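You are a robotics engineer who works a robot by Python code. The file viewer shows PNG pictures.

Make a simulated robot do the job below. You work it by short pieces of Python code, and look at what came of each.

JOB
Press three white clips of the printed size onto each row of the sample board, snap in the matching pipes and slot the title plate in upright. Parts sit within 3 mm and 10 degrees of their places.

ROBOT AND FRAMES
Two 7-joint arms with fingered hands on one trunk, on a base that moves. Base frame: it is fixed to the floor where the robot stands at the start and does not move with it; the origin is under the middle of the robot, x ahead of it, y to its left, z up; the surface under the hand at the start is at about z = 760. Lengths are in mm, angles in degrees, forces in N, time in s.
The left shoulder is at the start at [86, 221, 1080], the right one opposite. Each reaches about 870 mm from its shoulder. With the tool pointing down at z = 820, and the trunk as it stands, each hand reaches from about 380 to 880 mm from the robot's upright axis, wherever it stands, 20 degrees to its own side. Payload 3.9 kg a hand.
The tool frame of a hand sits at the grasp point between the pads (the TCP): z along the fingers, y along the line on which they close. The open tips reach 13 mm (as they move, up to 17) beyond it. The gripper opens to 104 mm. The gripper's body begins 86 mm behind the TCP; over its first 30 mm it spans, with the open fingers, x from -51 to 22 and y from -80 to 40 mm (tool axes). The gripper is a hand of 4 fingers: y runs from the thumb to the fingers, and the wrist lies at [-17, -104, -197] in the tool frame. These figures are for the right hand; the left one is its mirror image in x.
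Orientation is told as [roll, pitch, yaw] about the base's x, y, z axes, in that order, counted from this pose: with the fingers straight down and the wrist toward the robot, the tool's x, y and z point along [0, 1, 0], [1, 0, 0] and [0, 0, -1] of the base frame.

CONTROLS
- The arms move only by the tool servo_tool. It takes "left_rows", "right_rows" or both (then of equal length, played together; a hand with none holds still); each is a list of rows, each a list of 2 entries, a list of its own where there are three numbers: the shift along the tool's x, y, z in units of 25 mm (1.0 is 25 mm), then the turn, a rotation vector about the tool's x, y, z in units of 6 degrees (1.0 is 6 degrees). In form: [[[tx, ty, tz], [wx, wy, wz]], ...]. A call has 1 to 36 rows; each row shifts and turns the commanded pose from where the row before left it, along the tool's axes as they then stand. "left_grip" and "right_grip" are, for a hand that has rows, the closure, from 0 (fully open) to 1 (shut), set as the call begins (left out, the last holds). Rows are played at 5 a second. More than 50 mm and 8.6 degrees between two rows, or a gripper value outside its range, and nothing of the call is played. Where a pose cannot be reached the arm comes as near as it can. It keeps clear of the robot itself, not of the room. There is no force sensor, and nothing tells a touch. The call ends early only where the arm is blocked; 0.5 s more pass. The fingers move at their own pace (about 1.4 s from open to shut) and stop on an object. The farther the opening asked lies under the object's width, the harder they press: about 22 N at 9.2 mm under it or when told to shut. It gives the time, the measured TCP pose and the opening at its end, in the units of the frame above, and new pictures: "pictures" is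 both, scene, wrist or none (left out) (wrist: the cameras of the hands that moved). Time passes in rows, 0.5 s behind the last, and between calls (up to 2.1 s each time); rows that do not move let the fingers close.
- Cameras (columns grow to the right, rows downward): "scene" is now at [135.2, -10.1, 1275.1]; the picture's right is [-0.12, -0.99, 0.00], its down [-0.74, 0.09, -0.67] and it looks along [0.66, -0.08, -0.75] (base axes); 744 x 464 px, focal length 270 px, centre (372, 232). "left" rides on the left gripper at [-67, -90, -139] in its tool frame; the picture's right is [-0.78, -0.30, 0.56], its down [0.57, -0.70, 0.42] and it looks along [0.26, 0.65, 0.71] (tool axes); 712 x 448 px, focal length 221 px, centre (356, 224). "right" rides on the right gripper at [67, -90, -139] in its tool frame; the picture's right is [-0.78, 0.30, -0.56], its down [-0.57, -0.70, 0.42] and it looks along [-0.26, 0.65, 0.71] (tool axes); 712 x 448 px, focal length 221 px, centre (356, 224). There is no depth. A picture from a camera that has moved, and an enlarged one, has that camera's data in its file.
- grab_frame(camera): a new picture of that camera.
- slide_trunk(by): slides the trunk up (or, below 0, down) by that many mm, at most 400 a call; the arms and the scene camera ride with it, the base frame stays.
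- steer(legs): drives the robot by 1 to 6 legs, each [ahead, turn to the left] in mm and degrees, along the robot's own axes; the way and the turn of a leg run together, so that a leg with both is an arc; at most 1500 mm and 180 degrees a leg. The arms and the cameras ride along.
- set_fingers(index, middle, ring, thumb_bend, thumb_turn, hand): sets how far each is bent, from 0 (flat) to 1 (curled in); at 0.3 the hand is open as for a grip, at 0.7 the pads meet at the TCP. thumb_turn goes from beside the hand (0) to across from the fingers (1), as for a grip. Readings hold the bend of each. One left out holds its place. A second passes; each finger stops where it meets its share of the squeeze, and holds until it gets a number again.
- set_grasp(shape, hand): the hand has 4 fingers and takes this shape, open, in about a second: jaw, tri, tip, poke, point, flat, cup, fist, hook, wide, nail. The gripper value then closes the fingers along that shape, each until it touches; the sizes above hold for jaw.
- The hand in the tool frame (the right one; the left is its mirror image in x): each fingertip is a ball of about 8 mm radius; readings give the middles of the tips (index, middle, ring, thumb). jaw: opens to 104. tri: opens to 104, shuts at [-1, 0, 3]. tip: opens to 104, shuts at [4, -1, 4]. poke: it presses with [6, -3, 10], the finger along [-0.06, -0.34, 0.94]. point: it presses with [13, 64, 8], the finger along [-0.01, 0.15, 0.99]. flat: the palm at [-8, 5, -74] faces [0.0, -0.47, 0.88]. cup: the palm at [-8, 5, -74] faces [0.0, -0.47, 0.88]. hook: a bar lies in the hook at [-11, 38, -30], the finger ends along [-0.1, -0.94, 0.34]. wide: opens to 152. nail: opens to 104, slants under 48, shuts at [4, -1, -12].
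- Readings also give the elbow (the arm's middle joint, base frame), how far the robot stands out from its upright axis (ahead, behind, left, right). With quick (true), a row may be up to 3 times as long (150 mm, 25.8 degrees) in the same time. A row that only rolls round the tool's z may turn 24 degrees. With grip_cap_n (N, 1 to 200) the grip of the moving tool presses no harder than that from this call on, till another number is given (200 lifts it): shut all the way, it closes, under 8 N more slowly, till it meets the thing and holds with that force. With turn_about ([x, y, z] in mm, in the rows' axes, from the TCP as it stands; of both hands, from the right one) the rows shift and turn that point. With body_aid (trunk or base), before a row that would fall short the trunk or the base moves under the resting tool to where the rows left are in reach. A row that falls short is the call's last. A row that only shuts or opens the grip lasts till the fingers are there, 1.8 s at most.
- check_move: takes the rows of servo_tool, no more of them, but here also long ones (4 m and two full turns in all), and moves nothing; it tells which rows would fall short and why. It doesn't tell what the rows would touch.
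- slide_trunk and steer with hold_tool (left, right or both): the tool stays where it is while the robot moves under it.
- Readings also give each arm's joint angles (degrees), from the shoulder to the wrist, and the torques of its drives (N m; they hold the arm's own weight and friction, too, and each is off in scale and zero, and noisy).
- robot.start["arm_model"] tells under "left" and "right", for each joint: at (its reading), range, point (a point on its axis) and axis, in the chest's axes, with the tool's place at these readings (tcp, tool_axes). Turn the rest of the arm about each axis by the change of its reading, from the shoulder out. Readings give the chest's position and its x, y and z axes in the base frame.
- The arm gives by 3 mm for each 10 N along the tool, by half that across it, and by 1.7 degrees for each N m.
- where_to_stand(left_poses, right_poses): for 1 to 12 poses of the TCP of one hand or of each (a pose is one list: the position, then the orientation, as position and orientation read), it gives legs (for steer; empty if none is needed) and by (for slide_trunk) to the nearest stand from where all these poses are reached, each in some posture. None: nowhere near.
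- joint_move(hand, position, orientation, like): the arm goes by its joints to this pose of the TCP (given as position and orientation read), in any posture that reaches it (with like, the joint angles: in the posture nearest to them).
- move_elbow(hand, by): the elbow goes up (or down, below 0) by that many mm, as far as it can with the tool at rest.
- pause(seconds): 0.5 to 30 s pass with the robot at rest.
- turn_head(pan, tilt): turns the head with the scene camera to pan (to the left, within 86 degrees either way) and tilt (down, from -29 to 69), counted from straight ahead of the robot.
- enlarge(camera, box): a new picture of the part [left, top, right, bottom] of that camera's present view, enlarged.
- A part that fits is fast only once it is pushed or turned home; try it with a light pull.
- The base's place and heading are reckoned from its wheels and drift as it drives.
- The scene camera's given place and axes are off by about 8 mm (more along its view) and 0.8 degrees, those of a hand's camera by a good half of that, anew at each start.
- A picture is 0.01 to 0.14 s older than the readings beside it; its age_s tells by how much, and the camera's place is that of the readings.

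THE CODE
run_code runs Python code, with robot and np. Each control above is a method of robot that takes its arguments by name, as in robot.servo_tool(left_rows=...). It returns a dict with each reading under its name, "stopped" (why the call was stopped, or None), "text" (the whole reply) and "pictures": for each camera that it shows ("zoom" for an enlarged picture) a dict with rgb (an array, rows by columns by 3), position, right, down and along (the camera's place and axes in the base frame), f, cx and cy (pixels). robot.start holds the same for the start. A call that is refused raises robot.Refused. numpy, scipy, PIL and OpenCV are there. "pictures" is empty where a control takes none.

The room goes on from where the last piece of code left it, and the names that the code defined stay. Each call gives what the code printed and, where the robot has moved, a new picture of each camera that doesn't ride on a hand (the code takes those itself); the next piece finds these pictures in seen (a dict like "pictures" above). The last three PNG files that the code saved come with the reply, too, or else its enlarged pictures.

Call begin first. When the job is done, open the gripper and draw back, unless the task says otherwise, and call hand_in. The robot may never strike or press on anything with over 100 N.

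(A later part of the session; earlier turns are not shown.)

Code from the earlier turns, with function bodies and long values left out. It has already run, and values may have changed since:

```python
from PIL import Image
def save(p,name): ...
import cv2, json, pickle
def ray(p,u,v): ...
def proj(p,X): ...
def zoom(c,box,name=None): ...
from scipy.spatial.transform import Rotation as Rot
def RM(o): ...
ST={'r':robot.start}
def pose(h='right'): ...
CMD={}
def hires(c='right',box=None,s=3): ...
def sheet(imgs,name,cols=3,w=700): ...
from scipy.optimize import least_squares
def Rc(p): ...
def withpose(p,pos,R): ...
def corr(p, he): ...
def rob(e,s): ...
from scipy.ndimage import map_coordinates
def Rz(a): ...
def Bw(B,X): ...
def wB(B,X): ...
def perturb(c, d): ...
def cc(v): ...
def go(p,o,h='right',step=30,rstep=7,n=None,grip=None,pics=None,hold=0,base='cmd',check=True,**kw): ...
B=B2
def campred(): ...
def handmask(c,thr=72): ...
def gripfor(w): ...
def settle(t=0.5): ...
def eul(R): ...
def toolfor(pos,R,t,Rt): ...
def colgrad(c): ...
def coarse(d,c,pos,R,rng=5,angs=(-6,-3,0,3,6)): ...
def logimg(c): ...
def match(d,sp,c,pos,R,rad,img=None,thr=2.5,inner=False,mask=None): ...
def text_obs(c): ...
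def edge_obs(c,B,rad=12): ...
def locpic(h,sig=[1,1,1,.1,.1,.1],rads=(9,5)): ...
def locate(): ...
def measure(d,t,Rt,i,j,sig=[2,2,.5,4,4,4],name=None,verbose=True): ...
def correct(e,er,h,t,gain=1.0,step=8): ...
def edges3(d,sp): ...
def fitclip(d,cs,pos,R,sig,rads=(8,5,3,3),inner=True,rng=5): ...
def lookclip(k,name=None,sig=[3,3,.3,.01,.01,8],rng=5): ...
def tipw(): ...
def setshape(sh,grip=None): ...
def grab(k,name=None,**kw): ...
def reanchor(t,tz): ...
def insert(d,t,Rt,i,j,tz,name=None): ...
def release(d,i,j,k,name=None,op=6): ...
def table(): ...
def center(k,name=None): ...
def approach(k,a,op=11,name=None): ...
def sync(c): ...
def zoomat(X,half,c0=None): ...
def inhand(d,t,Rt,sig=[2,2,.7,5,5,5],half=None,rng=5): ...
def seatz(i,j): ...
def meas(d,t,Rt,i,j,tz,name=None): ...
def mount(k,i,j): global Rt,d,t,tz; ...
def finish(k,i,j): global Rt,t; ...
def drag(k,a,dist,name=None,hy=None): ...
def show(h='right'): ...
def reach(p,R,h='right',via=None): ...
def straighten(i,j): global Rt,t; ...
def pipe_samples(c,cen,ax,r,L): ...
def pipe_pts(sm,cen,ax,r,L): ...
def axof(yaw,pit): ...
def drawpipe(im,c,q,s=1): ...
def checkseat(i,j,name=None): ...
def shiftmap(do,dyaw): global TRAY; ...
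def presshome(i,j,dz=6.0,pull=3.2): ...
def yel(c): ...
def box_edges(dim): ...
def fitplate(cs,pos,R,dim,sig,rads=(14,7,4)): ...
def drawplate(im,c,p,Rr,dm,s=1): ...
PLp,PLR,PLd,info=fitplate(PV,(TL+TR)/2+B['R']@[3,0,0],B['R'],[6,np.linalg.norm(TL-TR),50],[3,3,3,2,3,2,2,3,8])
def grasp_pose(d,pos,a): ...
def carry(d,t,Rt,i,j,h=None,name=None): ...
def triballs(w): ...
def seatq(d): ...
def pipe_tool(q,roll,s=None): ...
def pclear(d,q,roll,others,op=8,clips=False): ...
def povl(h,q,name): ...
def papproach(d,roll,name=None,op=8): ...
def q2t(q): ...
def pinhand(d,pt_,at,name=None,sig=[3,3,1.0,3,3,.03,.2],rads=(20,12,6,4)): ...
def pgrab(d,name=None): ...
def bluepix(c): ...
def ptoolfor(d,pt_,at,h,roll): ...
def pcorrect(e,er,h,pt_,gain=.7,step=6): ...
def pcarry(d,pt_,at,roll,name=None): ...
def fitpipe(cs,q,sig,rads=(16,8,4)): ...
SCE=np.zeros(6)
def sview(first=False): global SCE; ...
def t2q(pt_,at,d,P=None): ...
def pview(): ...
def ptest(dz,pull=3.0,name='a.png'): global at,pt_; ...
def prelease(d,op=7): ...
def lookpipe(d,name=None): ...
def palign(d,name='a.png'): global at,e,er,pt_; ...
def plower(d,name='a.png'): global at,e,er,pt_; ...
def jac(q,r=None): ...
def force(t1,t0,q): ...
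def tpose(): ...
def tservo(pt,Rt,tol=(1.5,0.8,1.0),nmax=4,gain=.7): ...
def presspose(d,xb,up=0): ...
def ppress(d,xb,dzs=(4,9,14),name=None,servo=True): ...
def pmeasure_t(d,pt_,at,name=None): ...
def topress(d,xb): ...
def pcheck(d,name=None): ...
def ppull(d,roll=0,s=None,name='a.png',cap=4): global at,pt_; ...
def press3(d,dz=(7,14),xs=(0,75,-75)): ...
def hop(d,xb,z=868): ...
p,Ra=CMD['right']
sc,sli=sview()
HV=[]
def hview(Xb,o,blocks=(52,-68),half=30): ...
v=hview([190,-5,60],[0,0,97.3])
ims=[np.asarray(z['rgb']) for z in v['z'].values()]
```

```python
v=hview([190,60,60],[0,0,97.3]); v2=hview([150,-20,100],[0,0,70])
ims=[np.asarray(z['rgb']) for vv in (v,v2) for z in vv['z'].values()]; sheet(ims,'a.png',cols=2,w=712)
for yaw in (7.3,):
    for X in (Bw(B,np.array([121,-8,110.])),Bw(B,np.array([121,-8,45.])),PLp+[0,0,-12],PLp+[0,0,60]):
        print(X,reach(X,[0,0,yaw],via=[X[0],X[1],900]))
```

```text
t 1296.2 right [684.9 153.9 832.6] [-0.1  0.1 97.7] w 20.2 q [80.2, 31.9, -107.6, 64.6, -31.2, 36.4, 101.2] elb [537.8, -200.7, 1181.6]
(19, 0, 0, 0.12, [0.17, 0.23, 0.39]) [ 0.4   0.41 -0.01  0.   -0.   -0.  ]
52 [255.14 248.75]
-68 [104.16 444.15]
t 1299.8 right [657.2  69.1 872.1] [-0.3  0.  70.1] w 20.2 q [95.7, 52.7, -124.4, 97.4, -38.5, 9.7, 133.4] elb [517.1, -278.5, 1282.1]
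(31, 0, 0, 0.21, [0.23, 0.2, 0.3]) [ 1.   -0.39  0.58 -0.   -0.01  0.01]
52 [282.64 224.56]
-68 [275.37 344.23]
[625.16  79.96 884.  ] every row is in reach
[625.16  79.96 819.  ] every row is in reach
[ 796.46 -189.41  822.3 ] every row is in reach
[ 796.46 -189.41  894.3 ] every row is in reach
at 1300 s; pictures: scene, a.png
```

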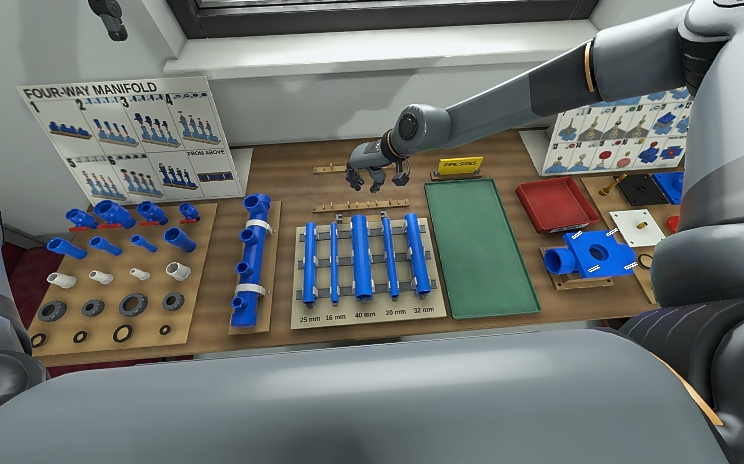

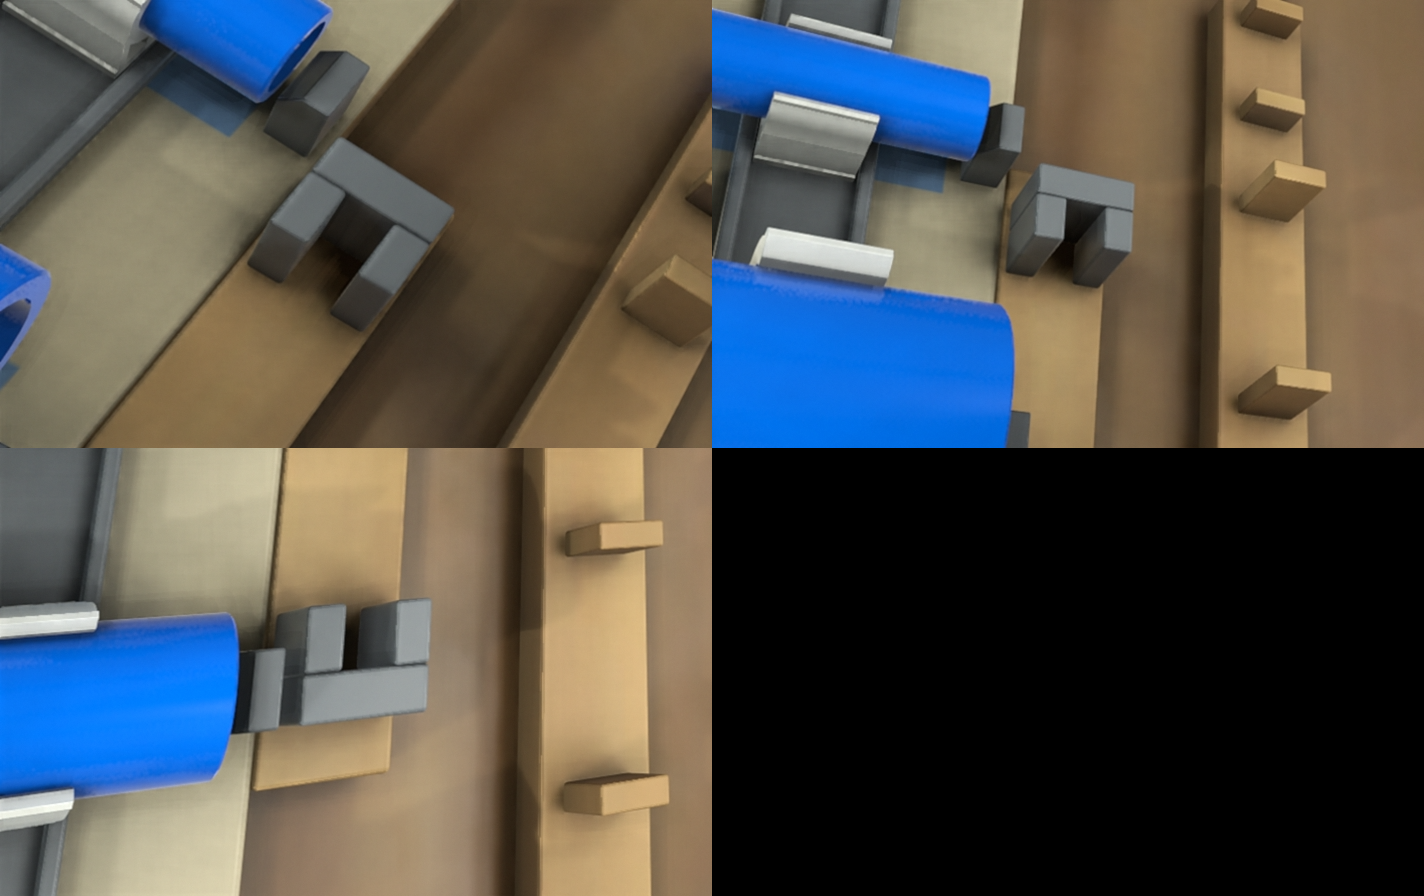

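```python
v3=hview([121,-8,110],[0,0,7.3])
def hpt(P,s,name):
    xc,sw,od,yc,L,cl,et,zt,zf,yaw=P; k=name[0]; b='b' in name; sg=-1 if name[-1]=='1' else 1
    x=sg*(sw if k in 'CE' else od); y=s*{'A':L+et,'B':L,'C':L,'D':L-cl,'E':L-cl}[k]
    v=Rz(yaw)@np.array([x,y,0]); return Bw(B,np.array([xc+v[0],yc+v[1],zf if b else zt]))
OBS={(0,52):dict(A1=(346,140),A2=(435,204),B1=(330,163),B2=(419,228),C1=(354,180),C2=(391,208),D1=(301,194),E1=(327,212),E2=(367,241),D2=(393,260),Db1=(270,246),Eb1=(295,263),Eb2=(334,290),Db2=(358,306)),
(0,-68):dict(A1=(255,227),A2=(393,291),B1=(295,184),B2=(425,246),C1=(335,203),C2=(391,229),D1=(346,124),E1=(380,139),E2=(432,169),D2=(466,186)),
(1,52):dict(A1=(340,137),A2=(454,213),B1=(314,169),B2=(431,244),C1=(346,193),C2=(396,225),D1=(273,216),E1=(305,237),E2=(358,272),D2=(392,294),Db1=(248,262),Eb1=(279,282),Eb2=(331,313),Db2=(361,332)),
(2,52):dict(A1=(326,164),A2=(422,182),B1=(324,193),B2=(421,210),C1=(353,198),C2=(393,205),D1=(322,235),E1=(351,240),E2=(391,248),D2=(420,253),Db1=(294,271),Eb1=(322,276),Eb2=(361,282),Db2=(386,287)),
(2,-68):dict(A1=(302,276),A2=(426,264),B1=(304,226),B2=(428,214),C1=(342,222),C2=(395,217),D1=(309,158),E1=(346,155),E2=(398,152),D2=(431,150))}
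def hres(z):
    P=z[:10]; out=[]
    for (k,yb),o in OBS.items():
        c=perturb(HV[k]['z'][yb],HV[k]['x']+z[10+6*k:16+6*k])
        for n,uv in o.items(): out+=list((proj(c,hpt(P,np.sign(yb),n))-np.array(uv))/1.2)
    return np.concatenate([out,z[10:]/np.tile([.7,.7,.7,.12,.12,.12],3)])
z=least_squares(hres,np.concatenate([[121,4,9,-8,61,10,7,18,0,0],np.zeros(18)]),loss='soft_l1').x; HP=z[:10]
print(dict(zip('xc sw od yc L cl et zt zf yaw'.split(),HP.round(2)))); print(z[10:].reshape(3,6).round(2)); print(np.sqrt((hres(z)[:-18]**2).mean())*1.2)
def hdraw(im,c,P,s=1,col=(255,0,0)):
    for sd in(1,-1):
        for a,b in [('A1','A2'),('A1','D1'),('A2','D2'),('D1','E1'),('D2','E2'),('E1','C1'),('E2','C2'),('C1','C2'),('D1','Db1'),('E1','Eb1'),('E2','Eb2'),('D2','Db2'),('Db1','Eb1'),('Db2','Eb2')]:
            cv2.line(im,tuple(np.int32(np.round(proj(c,hpt(P,sd,a))*s-.5))),tuple(np.int32(np.round(proj(c,hpt(P,sd,b))*s-.5))),col,1)
ims=[]
for yb,c in v3['z'].items():
    im=np.array(c['rgb']); ims.append(im.copy()); hdraw(im,perturb(c,v3['x']),HP); ims.append(im)
sheet(ims,'a.png',cols=2,w=712); save(hires('right',[0,0,712,448],2),'b.png')
```

```text
t 1304.3 right [626.1  78.  881.8] [ 0.1 -0.1  7.6] w 20.2 q [114.7, 35.5, -135.4, 124.3, 36.2, -49.5, 139.6] elb [514.1, -173.0, 1347.3]
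(32, 0, 0, 0.22, [0.26, 0.21, 0.27]) [-0.12 -1.07  0.04 -0.03  0.    0.01]
52 [252.35 265.67]
-68 [345.1  320.52]
{'xc': np.float64(121.1), 'sw': np.float64(3.8), 'od': np.float64(8.83), 'yc': np.float64(-7.17), 'L': np.float64(60.73), 'cl': np.float64(8.54), 'et': np.float64(6.07), 'zt': np.float64(16.98), 'zf': np.float64(0.15), 'yaw': np.float64(-0.03)}
[[ 0.1  -0.02  0.12 -0.03  0.07 -0.01]
 [-0.02  0.02  0.08  0.04 -0.01  0.13]
 [-0.08 -0.01 -0.2   0.    0.01 -0.11]]
1.2236436707023908
at 1304 s; pictures: scene, a.png, b.png
```

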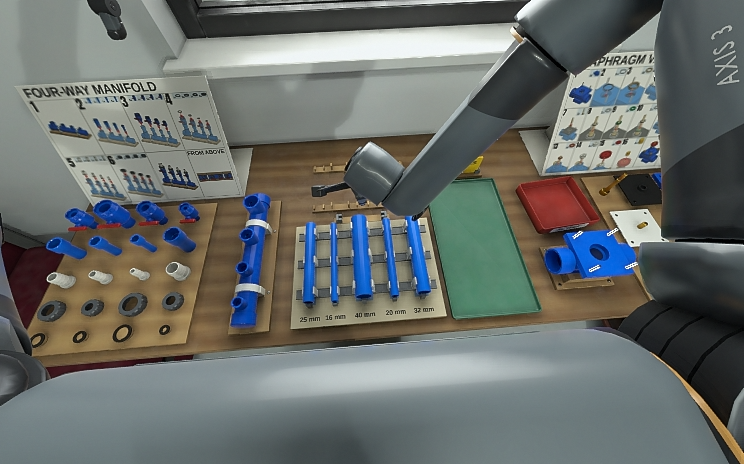

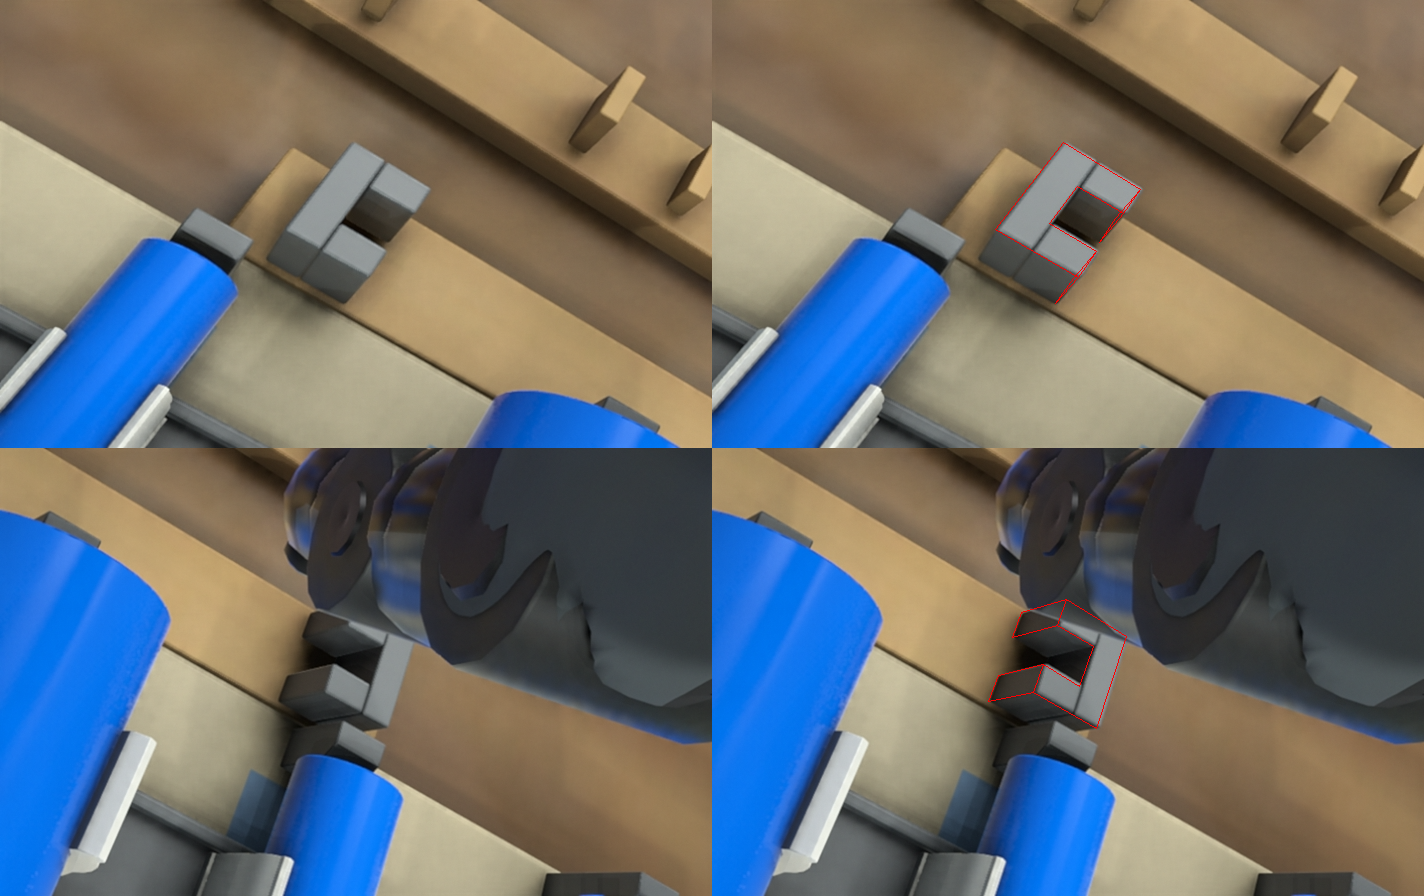

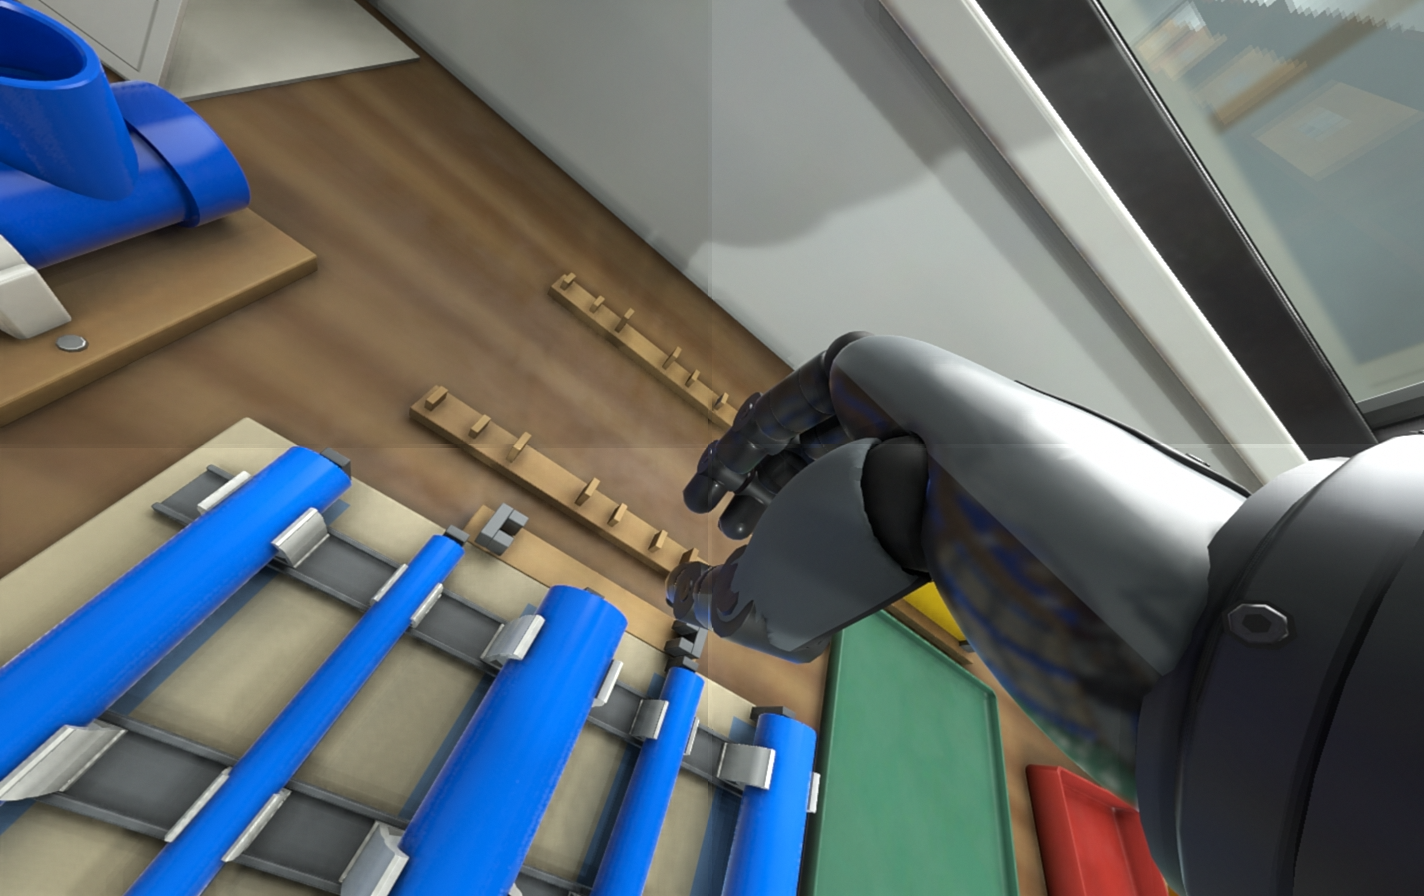

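```python
hf=cc(hires('right',[0,0,712,448],2)); sc=corr(robot.grab_frame(camera='scene')['pictures']['scene'],SCE)
zs=zoom('scene',[300,10,560,172]); save(zs,'a.png')
def plane(c,a,b):
    n=np.cross(ray(c,*a),ray(c,*b)); n/=np.linalg.norm(n); return n,n@c['position']
def hit(pl,c,uv):
    dd=ray(c,*uv); t=(pl[1]-pl[0]@c['position'])/(pl[0]@dd); return c['position']+t*dd
pl=plane(hf,(880,2),(1285,450))
for uv in [(200,75),(400,65),(600,54)]: print('sill low',hit(pl,sc,uv),wB(B,hit(pl,sc,uv)))
pl=plane(hf,(430,62),(780,360))
for uv in [(260,145),(400,137),(520,130)]: print('wall/table',hit(pl,sc,uv),wB(B,hit(pl,sc,uv)))
print('plate',wB(B,PLp),PLd)
```

```text
sill low [909.58 505.41 983.25] [457.46 377.61 209.25]
sill low [ 922.85   -2.4  1011.08] [ 405.72 -127.73  237.08]
sill low [ 939.2  -465.04 1036.25] [ 362.81 -588.66  262.25]
wall/table [907.76 437.28 750.97] [446.95 310.28 -23.03]
wall/table [941.37 -22.44 770.88] [ 421.53 -149.97   -3.12]
wall/table [ 971.49 -405.19  786.08] [ 402.49 -533.43   12.08]
plate [ 256.47 -297.05   60.3 ] [  5.44 118.1   57.14]
at 1304 s; pictures: a.png
```

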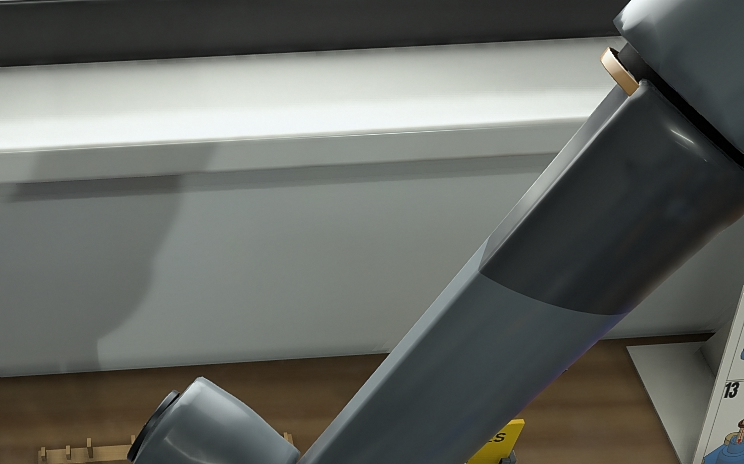

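```python
def plview():
    h=cc(hires('right',[180,130,537,428],3)); sync(h); h['mask']=handmask(h,45)&(yel(h)<0.2); return h
go([626,78,900],[0,0,7.3]); go(PLp+B['R']@[-25,-70,60],[0,0,7.3],hold=2); settle(0.8); show(); h1=plview()
go(PLp+B['R']@[0,-23,35],[0,0,7.3],hold=2); settle(0.8); show(); h2=plview()
pp,RR,dm,info=fitplate([h1,h2],PLp,PLR,[6,120,60],[4,4,3,2,2,2,1,2,2]); print(pp,eul(RR) if False else Rot.from_matrix(RR).as_euler('xyz',degrees=True),dm,info)
ims=[]
for h in (h1,h2):
    im=h['rgb'].copy(); drawplate(im,h,pp,RR,dm); ims.append(im)
Image.fromarray(np.hstack(ims)).save('a.png')
```

```text
t 1309.0 right [ 784.2 -265.8  894.7] [0.1 0.  7.6] w 20.2 q [87.7, 85.6, -122.4, 104.7, 45.4, -21.3, 73.0] elb [413.4, -408.8, 1282.0]
t 1311.1 right [ 803.7 -216.   870.2] [ 0.1 -0.1  7.6] w 20.2 q [82.3, 76.8, -117.3, 100.0, 40.7, -24.1, 80.7] elb [445.9, -387.4, 1263.4]
[ 798.98 -189.24  830.74] [-0.4   0.83  7.24] [  4.6  121.12  62.2 ] {'n': 255, 'inl': 245, 'med': 0.42}
at 1311 s; pictures: scene
```

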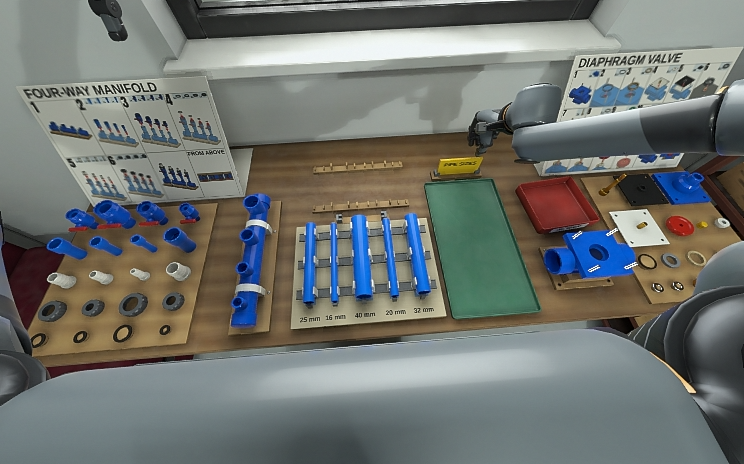

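```python
sheet(ims,'c.png',cols=2,w=1000)
c=zoomat(pp+RR@[0,58,-25],45); im=np.array(c['rgb']); im2=im.copy(); drawplate(im2,c,pp,RR,dm); Image.fromarray(np.hstack([im,im2])).save('b.png')
```

```text
at 1311 s; pictures: c.png, b.png
```

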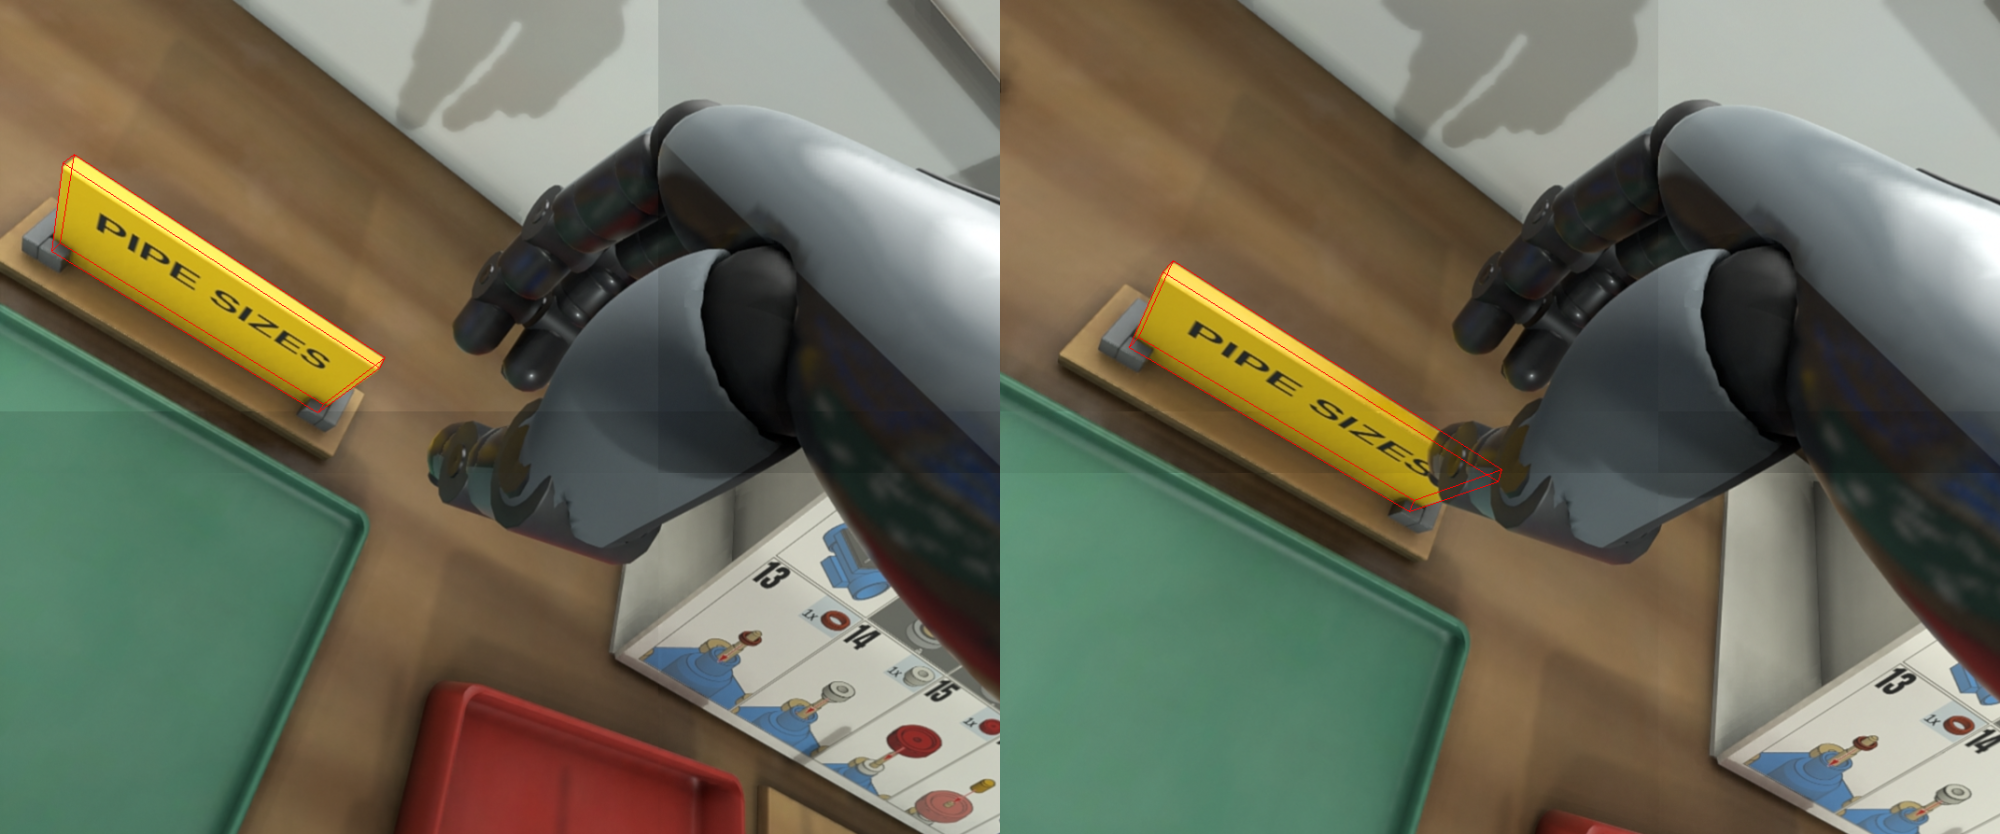

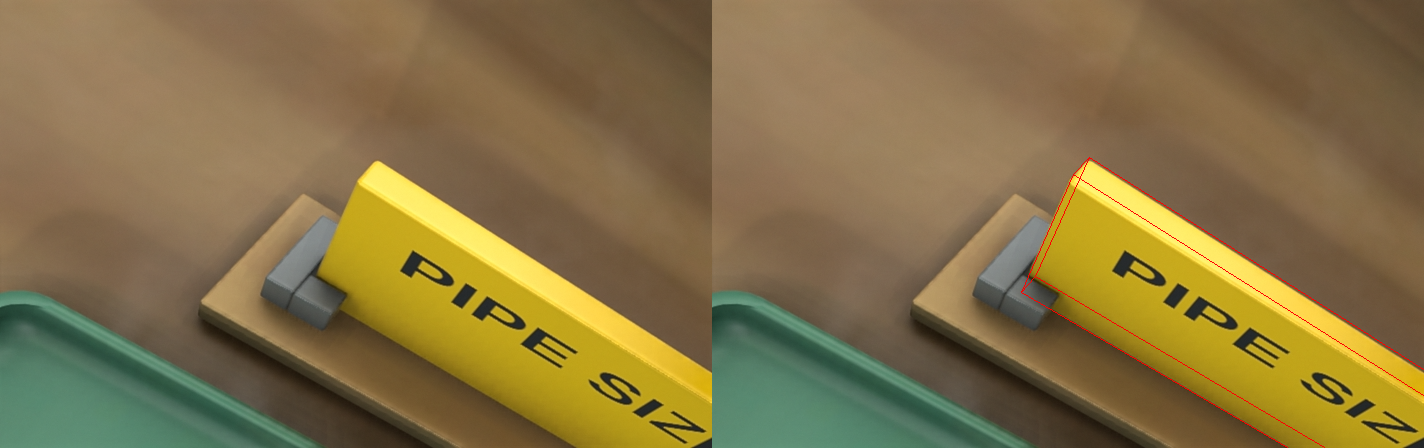

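```python
go(PLp+B['R']@[0,-23,60],[0,0,7.3]); go(PLp+B['R']@[55,-30,45],[0,0,90],hold=2); settle(0.8); show(); h3=plview()
zs=zoom('scene',[410,135,534,212]); zs=corr(zs,SCE); zs['mask']=np.zeros(np.asarray(zs['rgb']).shape[:2],bool)
def plate_edges(c,p,Rr,dm,rad):
    A,Bq,N1,N2=box_edges(dm)
    o=(c['position']-p)@Rr; m=(A+Bq)/2; sil=(((o-m)*N1).sum(1)>0)^(((o-m)*N2).sum(1)>0); I=[];Tt=[]
    for i_ in np.where(sil)[0]:
        L=np.linalg.norm(Bq[i_]-A[i_]); k_=max(1,int((L-3)/2.0)); I+=[i_]*k_; Tt+=list((1.5+(L-3)*(np.arange(k_)+.5)/k_)/L)
    I=np.array(I);Tt=np.array(Tt); Xl=A[I]+(Bq[I]-A[I])*Tt[:,None]; X=p+Xl@Rr.T; uv=proj(c,X); g=yel(c); H,W=g.shape
    t_=proj(c,p+Bq[I]@Rr.T)-proj(c,p+A[I]@Rr.T); t_/=np.linalg.norm(t_,axis=1)[:,None]; n=np.stack([t_[:,1],-t_[:,0]],1); n*=np.sign(((proj(c,X+(N1[I]+N2[I])@Rr.T*.3)-uv)*n).sum(1))[:,None]
    ok=(uv[:,0]>rad+5)&(uv[:,0]<W-rad-5)&(uv[:,1]>rad+5)&(uv[:,1]<H-rad-5); ok&=~c['mask'][np.clip(uv[:,1].astype(int),0,H-1),np.clip(uv[:,0].astype(int),0,W-1)]
    if 'hide' in c: ok&=~c['hide'](Xl)
    I,Tt,uv,n=I[ok],Tt[ok],uv[ok],n[ok]; ts=np.arange(-rad-2,rad+2.01,.5)
    if not len(I): return None
    prof=map_coordinates(g,[uv[:,1:2]-.5+ts*n[:,1:2],uv[:,0:1]-.5+ts*n[:,0:1]],order=1,mode='nearest'); gr=cv2.blur(-np.gradient(prof,axis=1)*2,(3,1))
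    i=np.clip((gr*np.exp(-.5*(ts/rad)**2)).argmax(1),1,len(ts)-2); ar=np.arange(len(i)); a,b,c_=gr[ar,i-1],gr[ar,i],gr[ar,i+1]; off=np.clip(.5*(a-c_)/(a-2*b+c_-1e-9),-1,1)*.5; good=b>0.02
    return I[good],Tt[good],(uv+n*(ts[i]+off)[:,None])[good],n[good]
def plate_res(c,M,p,Rr,dm):
    I,Tt,uv,n=M; A,Bq,_,_=box_edges(dm); return ((proj(c,p+(A[I]+(Bq[I]-A[I])*Tt[:,None])@Rr.T)-uv)*n).sum(1)
def fitplate2(cs,csig,pos,R,dim,sig,rads=(14,7,4),extra=None):
    x=np.zeros(9+6*len(cs)); sg=np.concatenate([sig]+list(csig)).astype(float); P=lambda x:(pos+x[:3],Rot.from_rotvec(x[3:6],degrees=True).as_matrix()@R,np.array(dim)+x[6:9])
    def C(x,k):
        d_=x[9+6*k:15+6*k]; c=cs[k]; Rq=Rot.from_rotvec(d_[3:],degrees=True).as_matrix(); c2=dict(c); c2.update({kk:v for kk,v in withpose(c,pos+Rq@(c['position']-pos)+d_[:3],Rq@Rc(c)).items() if kk in('position','right','down','along')}); return c2
    for c in cs: yel(c)
    for rad in rads:
        Ms=[plate_edges(C(x,k),*P(x),rad) for k in range(len(cs))]
        E=lambda x:np.concatenate([plate_res(C(x,k),Ms[k],*P(x)) for k in range(len(cs)) if Ms[k] is not None])
        x=least_squares(lambda x:np.concatenate([rob(E(x),max(1,rad/4))*.6,x/sg]+([extra(*P(x))] if extra else [])),x).x
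    e=E(x); return P(x)+([C(x,k) for k in range(len(cs))],x[9:].reshape(-1,6),dict(n=len(e),inl=int((abs(e)<1.5).sum()),med=round(float(np.median(abs(e))),2)))
hide=lambda Xl:(Xl[:,2]<-44)&(abs(Xl[:,1])>42)
for h in (h1,h2,h3,zs): h['hide']=hide
hs=[.8,.8,.8,.15,.15,.15]
pp,RR,dm,cs,cx_,info=fitplate2([h1,h2,h3,zs],[hs,hs,hs,[4,4,4,.3,.3,.3]],pp,RR,[5.5,119.5,60],[4,4,3,2,2,2,1,.3,2],rads=(20,10,6,4)); print(pp,Rot.from_matrix(RR).as_euler('xyz',degrees=True),dm,info); print(cx_.round(2))
ims=[]
for h in cs[2:]:
    im=np.array(h['rgb']); drawplate(im,h,pp,RR,dm); ims.append(im)
sheet(ims,'c.png',cols=2,w=1000)
```

```text
Traceback (most recent call last):
  File "code138", line 1, in <module>
    go(PLp+B['R']@[0,-23,60],[0,0,7.3]); go(PLp+B['R']@[55,-30,45],[0,0,90],hold=2); settle(0.8); show(); h3=plview()
                                         ~~^^^^^^^^^^^^^^^^^^^^^^^^^^^^^^^^^^^^^^^^
  File "code22", line 12, in go
    if 'every row is in reach' not in c['text']: raise Short(c['text'][:500])
                                                 ^^^^^^^^^^^^^^^^^^^^^^^^^^^^
Short: right hand would fall short: row 12 (row 12: the arm is stretched; short by 4.0 mm and 6.0 degrees; the last pose is in reach with the trunk moved by -100.0 mm; with body_aid the robot looks for a place from which the rows are in reach)
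right fingertips at the last pose, as now bent (base frame): [[850.0, -196.0, 874.0], [869.0, -196.0, 874.0], [888.0, -221.0, 933.0], [858.0, -233.0, 875.0]]
at 1312 s; pictures: scene
```

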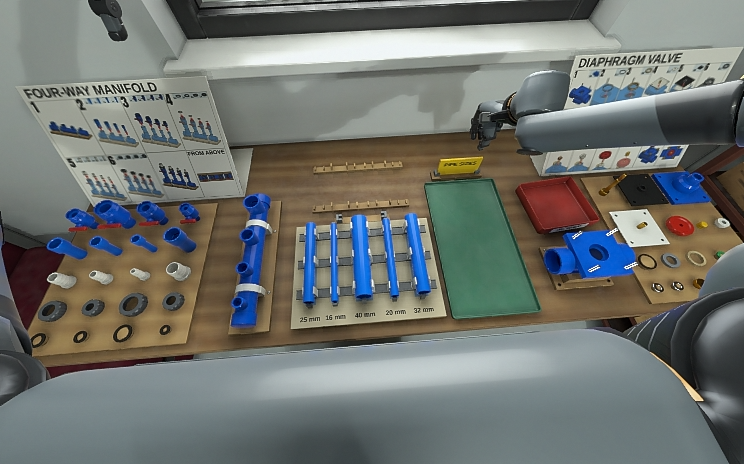

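```python
go(PLp+B['R']@[-130,-75,60],[0,0,7.3]); go(PLp+B['R']@[-130,-75,15],[0,0,7.3],hold=2); settle(0.8); show()
h3=zoomat(pp+[0,0,-30],55); h3['mask']=handmask(h3,45)&(yel(h3)<0.21)
zs=zoom('scene',[410,135,534,212]); zs=corr(zs,SCE); zs['mask']=np.zeros(np.asarray(zs['rgb']).shape[:2],bool)
def plate_edges(c,p,Rr,dm,rad):
    A,Bq,N1,N2=box_edges(dm)
    o=(c['position']-p)@Rr; m=(A+Bq)/2; sil=(((o-m)*N1).sum(1)>0)^(((o-m)*N2).sum(1)>0); I=[];Tt=[]
    for i_ in np.where(sil)[0]:
        L=np.linalg.norm(Bq[i_]-A[i_]); k_=max(1,int((L-3)/2.0)); I+=[i_]*k_; Tt+=list((1.5+(L-3)*(np.arange(k_)+.5)/k_)/L)
    I=np.array(I);Tt=np.array(Tt); Xl=A[I]+(Bq[I]-A[I])*Tt[:,None]; X=p+Xl@Rr.T; uv=proj(c,X); g=yel(c); H,W=g.shape
    t_=proj(c,p+Bq[I]@Rr.T)-proj(c,p+A[I]@Rr.T); t_/=np.linalg.norm(t_,axis=1)[:,None]; n=np.stack([t_[:,1],-t_[:,0]],1); n*=np.sign(((proj(c,X+(N1[I]+N2[I])@Rr.T*.3)-uv)*n).sum(1))[:,None]
    ok=(uv[:,0]>rad+5)&(uv[:,0]<W-rad-5)&(uv[:,1]>rad+5)&(uv[:,1]<H-rad-5); ok&=~c['mask'][np.clip(uv[:,1].astype(int),0,H-1),np.clip(uv[:,0].astype(int),0,W-1)]
    if 'hide' in c: ok&=~c['hide'](Xl)
    I,Tt,uv,n=I[ok],Tt[ok],uv[ok],n[ok]; ts=np.arange(-rad-2,rad+2.01,.5)
    if not len(I): return None
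    prof=map_coordinates(g,[uv[:,1:2]-.5+ts*n[:,1:2],uv[:,0:1]-.5+ts*n[:,0:1]],order=1,mode='nearest'); gr=cv2.blur(-np.gradient(prof,axis=1)*2,(3,1))
    i=np.clip((gr*np.exp(-.5*(ts/rad)**2)).argmax(1),1,len(ts)-2); ar=np.arange(len(i)); a,b,c_=gr[ar,i-1],gr[ar,i],gr[ar,i+1]; off=np.clip(.5*(a-c_)/(a-2*b+c_-1e-9),-1,1)*.5; good=b>0.02
    return I[good],Tt[good],(uv+n*(ts[i]+off)[:,None])[good],n[good]
def plate_res(c,M,p,Rr,dm):
    I,Tt,uv,n=M; A,Bq,_,_=box_edges(dm); return ((proj(c,p+(A[I]+(Bq[I]-A[I])*Tt[:,None])@Rr.T)-uv)*n).sum(1)
def fitplate2(cs,csig,pos,R,dim,sig,rads=(14,7,4),extra=None):
    x=np.zeros(9+6*len(cs)); sg=np.concatenate([sig]+list(csig)).astype(float); P=lambda x:(pos+x[:3],Rot.from_rotvec(x[3:6],degrees=True).as_matrix()@R,np.array(dim)+x[6:9])
    def C(x,k):
        d_=x[9+6*k:15+6*k]; c=cs[k]; Rq=Rot.from_rotvec(d_[3:],degrees=True).as_matrix(); c2=dict(c); c2.update({kk:v for kk,v in withpose(c,pos+Rq@(c['position']-pos)+d_[:3],Rq@Rc(c)).items() if kk in('position','right','down','along')}); return c2
    for c in cs: yel(c)
    for rad in rads:
        Ms=[plate_edges(C(x,k),*P(x),rad) for k in range(len(cs))]
        E=lambda x:np.concatenate([plate_res(C(x,k),Ms[k],*P(x)) for k in range(len(cs)) if Ms[k] is not None])
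        x=least_squares(lambda x:np.concatenate([rob(E(x),max(1,rad/4))*.6,x/sg]+([extra(*P(x))] if extra else [])),x).x
    e=E(x); return P(x)+([C(x,k) for k in range(len(cs))],x[9:].reshape(-1,6),dict(n=len(e),inl=int((abs(e)<1.5).sum()),med=round(float(np.median(abs(e))),2)))
hide=lambda Xl:(Xl[:,2]<-44)&(abs(Xl[:,1])>42)
for h in (h1,h2,h3,zs): h['hide']=hide
hs=[.8,.8,.8,.15,.15,.15]
pp,RR,dm,cs,cx_,info=fitplate2([h1,h2,h3,zs],[hs,hs,hs,[4,4,4,.3,.3,.3]],pp,RR,[5.5,119.5,60],[4,4,3,2,2,2,1,.3,2],rads=(20,10,6,4)); print(pp,Rot.from_matrix(RR).as_euler('xyz',degrees=True),dm,info); print(cx_.round(2))
ims=[]
for h in cs[2:]:
    im=np.array(h['rgb']); drawplate(im,h,pp,RR,dm); ims.append(im)
sheet(ims,'c.png',cols=2,w=1000)
```

```text
t 1315.0 right [ 680.4 -285.   849.4] [0.1 0.  7.5] w 20.3 q [69.7, 98.3, -116.2, 116.5, 12.3, -20.6, 93.9] elb [346.4, -446.0, 1274.1]
[ 798.12 -189.38  831.14] [-0.01  0.13  7.41] [  6.18 119.55  59.77] {'n': 537, 'inl': 532, 'med': 0.13}
[[-0.16  0.47  0.19  0.05 -0.1  -0.01]
 [ 0.14 -0.38  0.44 -0.01  0.05  0.03]
 [ 0.04 -0.08 -0.6  -0.02  0.09 -0.03]
 [ 0.48 -0.18 -1.43 -0.1  -0.16  0.02]]
at 1315 s; pictures: scene, c.png
```

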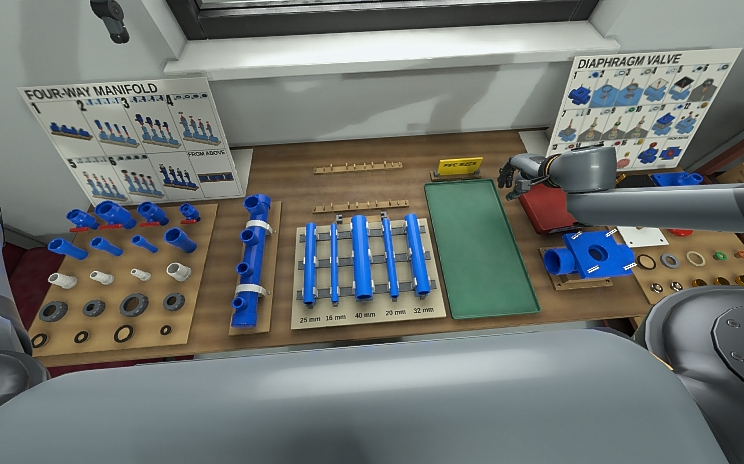

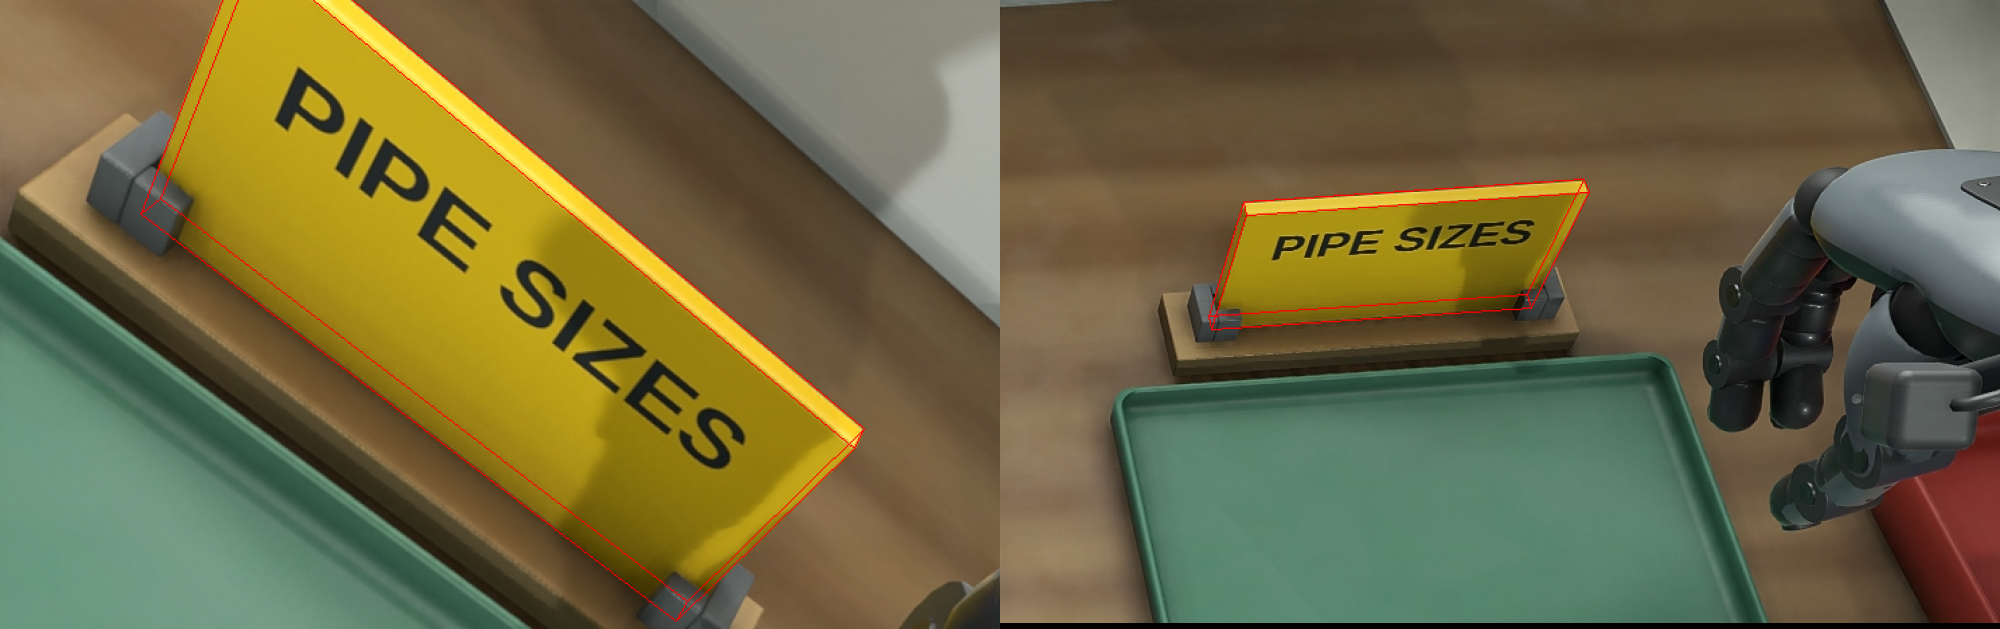

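```python
PLp,PLR,PLd=pp.copy(),RR.copy(),dm.copy()
SEATP=Bw(B,np.array([HP[0],HP[3],HP[8]+60.])); SEATR=B['R']@Rz(HP[9])
def pltool(p,R,yo=-23,dep=10):
    Rt=R@RM([0,0,0]); return p+R@np.array([0,yo,-dep])-Rt@np.array([0,-0.6,3.5]),Rt
for yo in (-18,-23,-28):
  for w in (0,14):
    p,R=pltool(SEATP,SEATR,yo); hb=triballs(w); X=wB(B,p+hb[:,:3]@R.T); out=[]
    for k in (40,20):
        q=wB(B,seatq(k)[:3]); rad=np.hypot(X[:,1]-q[1],X[:,2]-q[2])-k/2; ax=X[:,0]-101.5; out.append((np.hypot(np.maximum(rad,0),np.maximum(ax,0))-hb[:,3]).min().round(1))
    print(yo,w,out)
def lookplate(name=None):
    global PLp,PLR
    h=plview(); h['hide']=hide
    PLp,PLR,_,cs,cx_,info=fitplate2([h],[[1e-3]*6],PLp,PLR,PLd,[2,2,1.5,.4,.8,.5,.01,.01,.01],rads=(16,8,4)); print('plate',PLp,Rot.from_matrix(PLR).as_euler('xyz',degrees=True),info)
    if name: im=h['rgb'].copy(); drawplate(im,h,PLp,PLR,PLd); Image.fromarray(im).save(name)
Rpl=Rz(7.4); pg,Rg=pltool(PLp,Rpl)
go(CMD['right'][0]+[0,0,40],Rg); go(pg+[0,0,45],Rg,grip=gripfor(20)); go(pg+[0,0,26],Rg,hold=3)
for n in range(3):
    lookplate('a.png'); pg,Rg=pltool(PLp,Rpl); e=pg+[0,0,26]-pose()[0]; print('err',e@B['R'])
    if abs(e).max()<1.5: break
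    go(CMD['right'][0]+e*.7,Rg,n=1,hold=3)
go(CMD['right'][0]-[0,0,26],Rg,step=6,hold=3)
for n in range(5):
    lookplate('a.png'); pg,Rg=pltool(PLp,Rpl); e=pg-pose()[0]; eb=e@B['R']; print('err',eb,ST['r']['right_fingertips'])
    if (abs(eb)<[0.8,2,1.2]).all(): break
    go(CMD['right'][0]+e*.55,Rg,n=1,hold=3)
show()
```

```text
-18 0 [np.float64(6.3), np.float64(37.3)]
-18 14 [np.float64(2.8), np.float64(37.4)]
-23 0 [np.float64(9.8), np.float64(34.6)]
-23 14 [np.float64(6.9), np.float64(33.4)]
-28 0 [np.float64(13.7), np.float64(31.1)]
-28 14 [np.float64(11.3), np.float64(29.7)]
plate [ 797.94 -189.61  830.81] [-0.09 -0.12  7.18] {'n': 116, 'inl': 112, 'med': 0.18}
err [-2.61  3.53  1.89]
plate [ 799.16 -189.07  831.11] [-0.1   0.02  7.24] {'n': 113, 'inl': 110, 'med': 0.16}
err [-1.21  2.27  0.93]
plate [ 797.81 -189.94  830.44] [-0.18  0.12  7.18] {'n': 112, 'inl': 110, 'med': 0.15}
err [-0.37  0.62 -0.96]
plate [ 798.48 -188.19  830.78] [-0.17 -0.1   7.09] {'n': 108, 'inl': 107, 'med': 0.22}
err [-0.69  0.23 -1.18] [[8.1, 18.5, 4.1], [-11.2, 18.2, 4.3], [-29.7, -6.9, -53.6], [0.2, -19.1, 3.2]]
t 1321.8 right [ 802.7 -211.1  825.5] [-0.  -0.1  7.5] w 20.3 q [76.1, 72.5, -115.7, 95.0, 32.2, -22.2, 88.2] elb [453.9, -379.5, 1232.6]
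at 1322 s; pictures: scene, a.png
```

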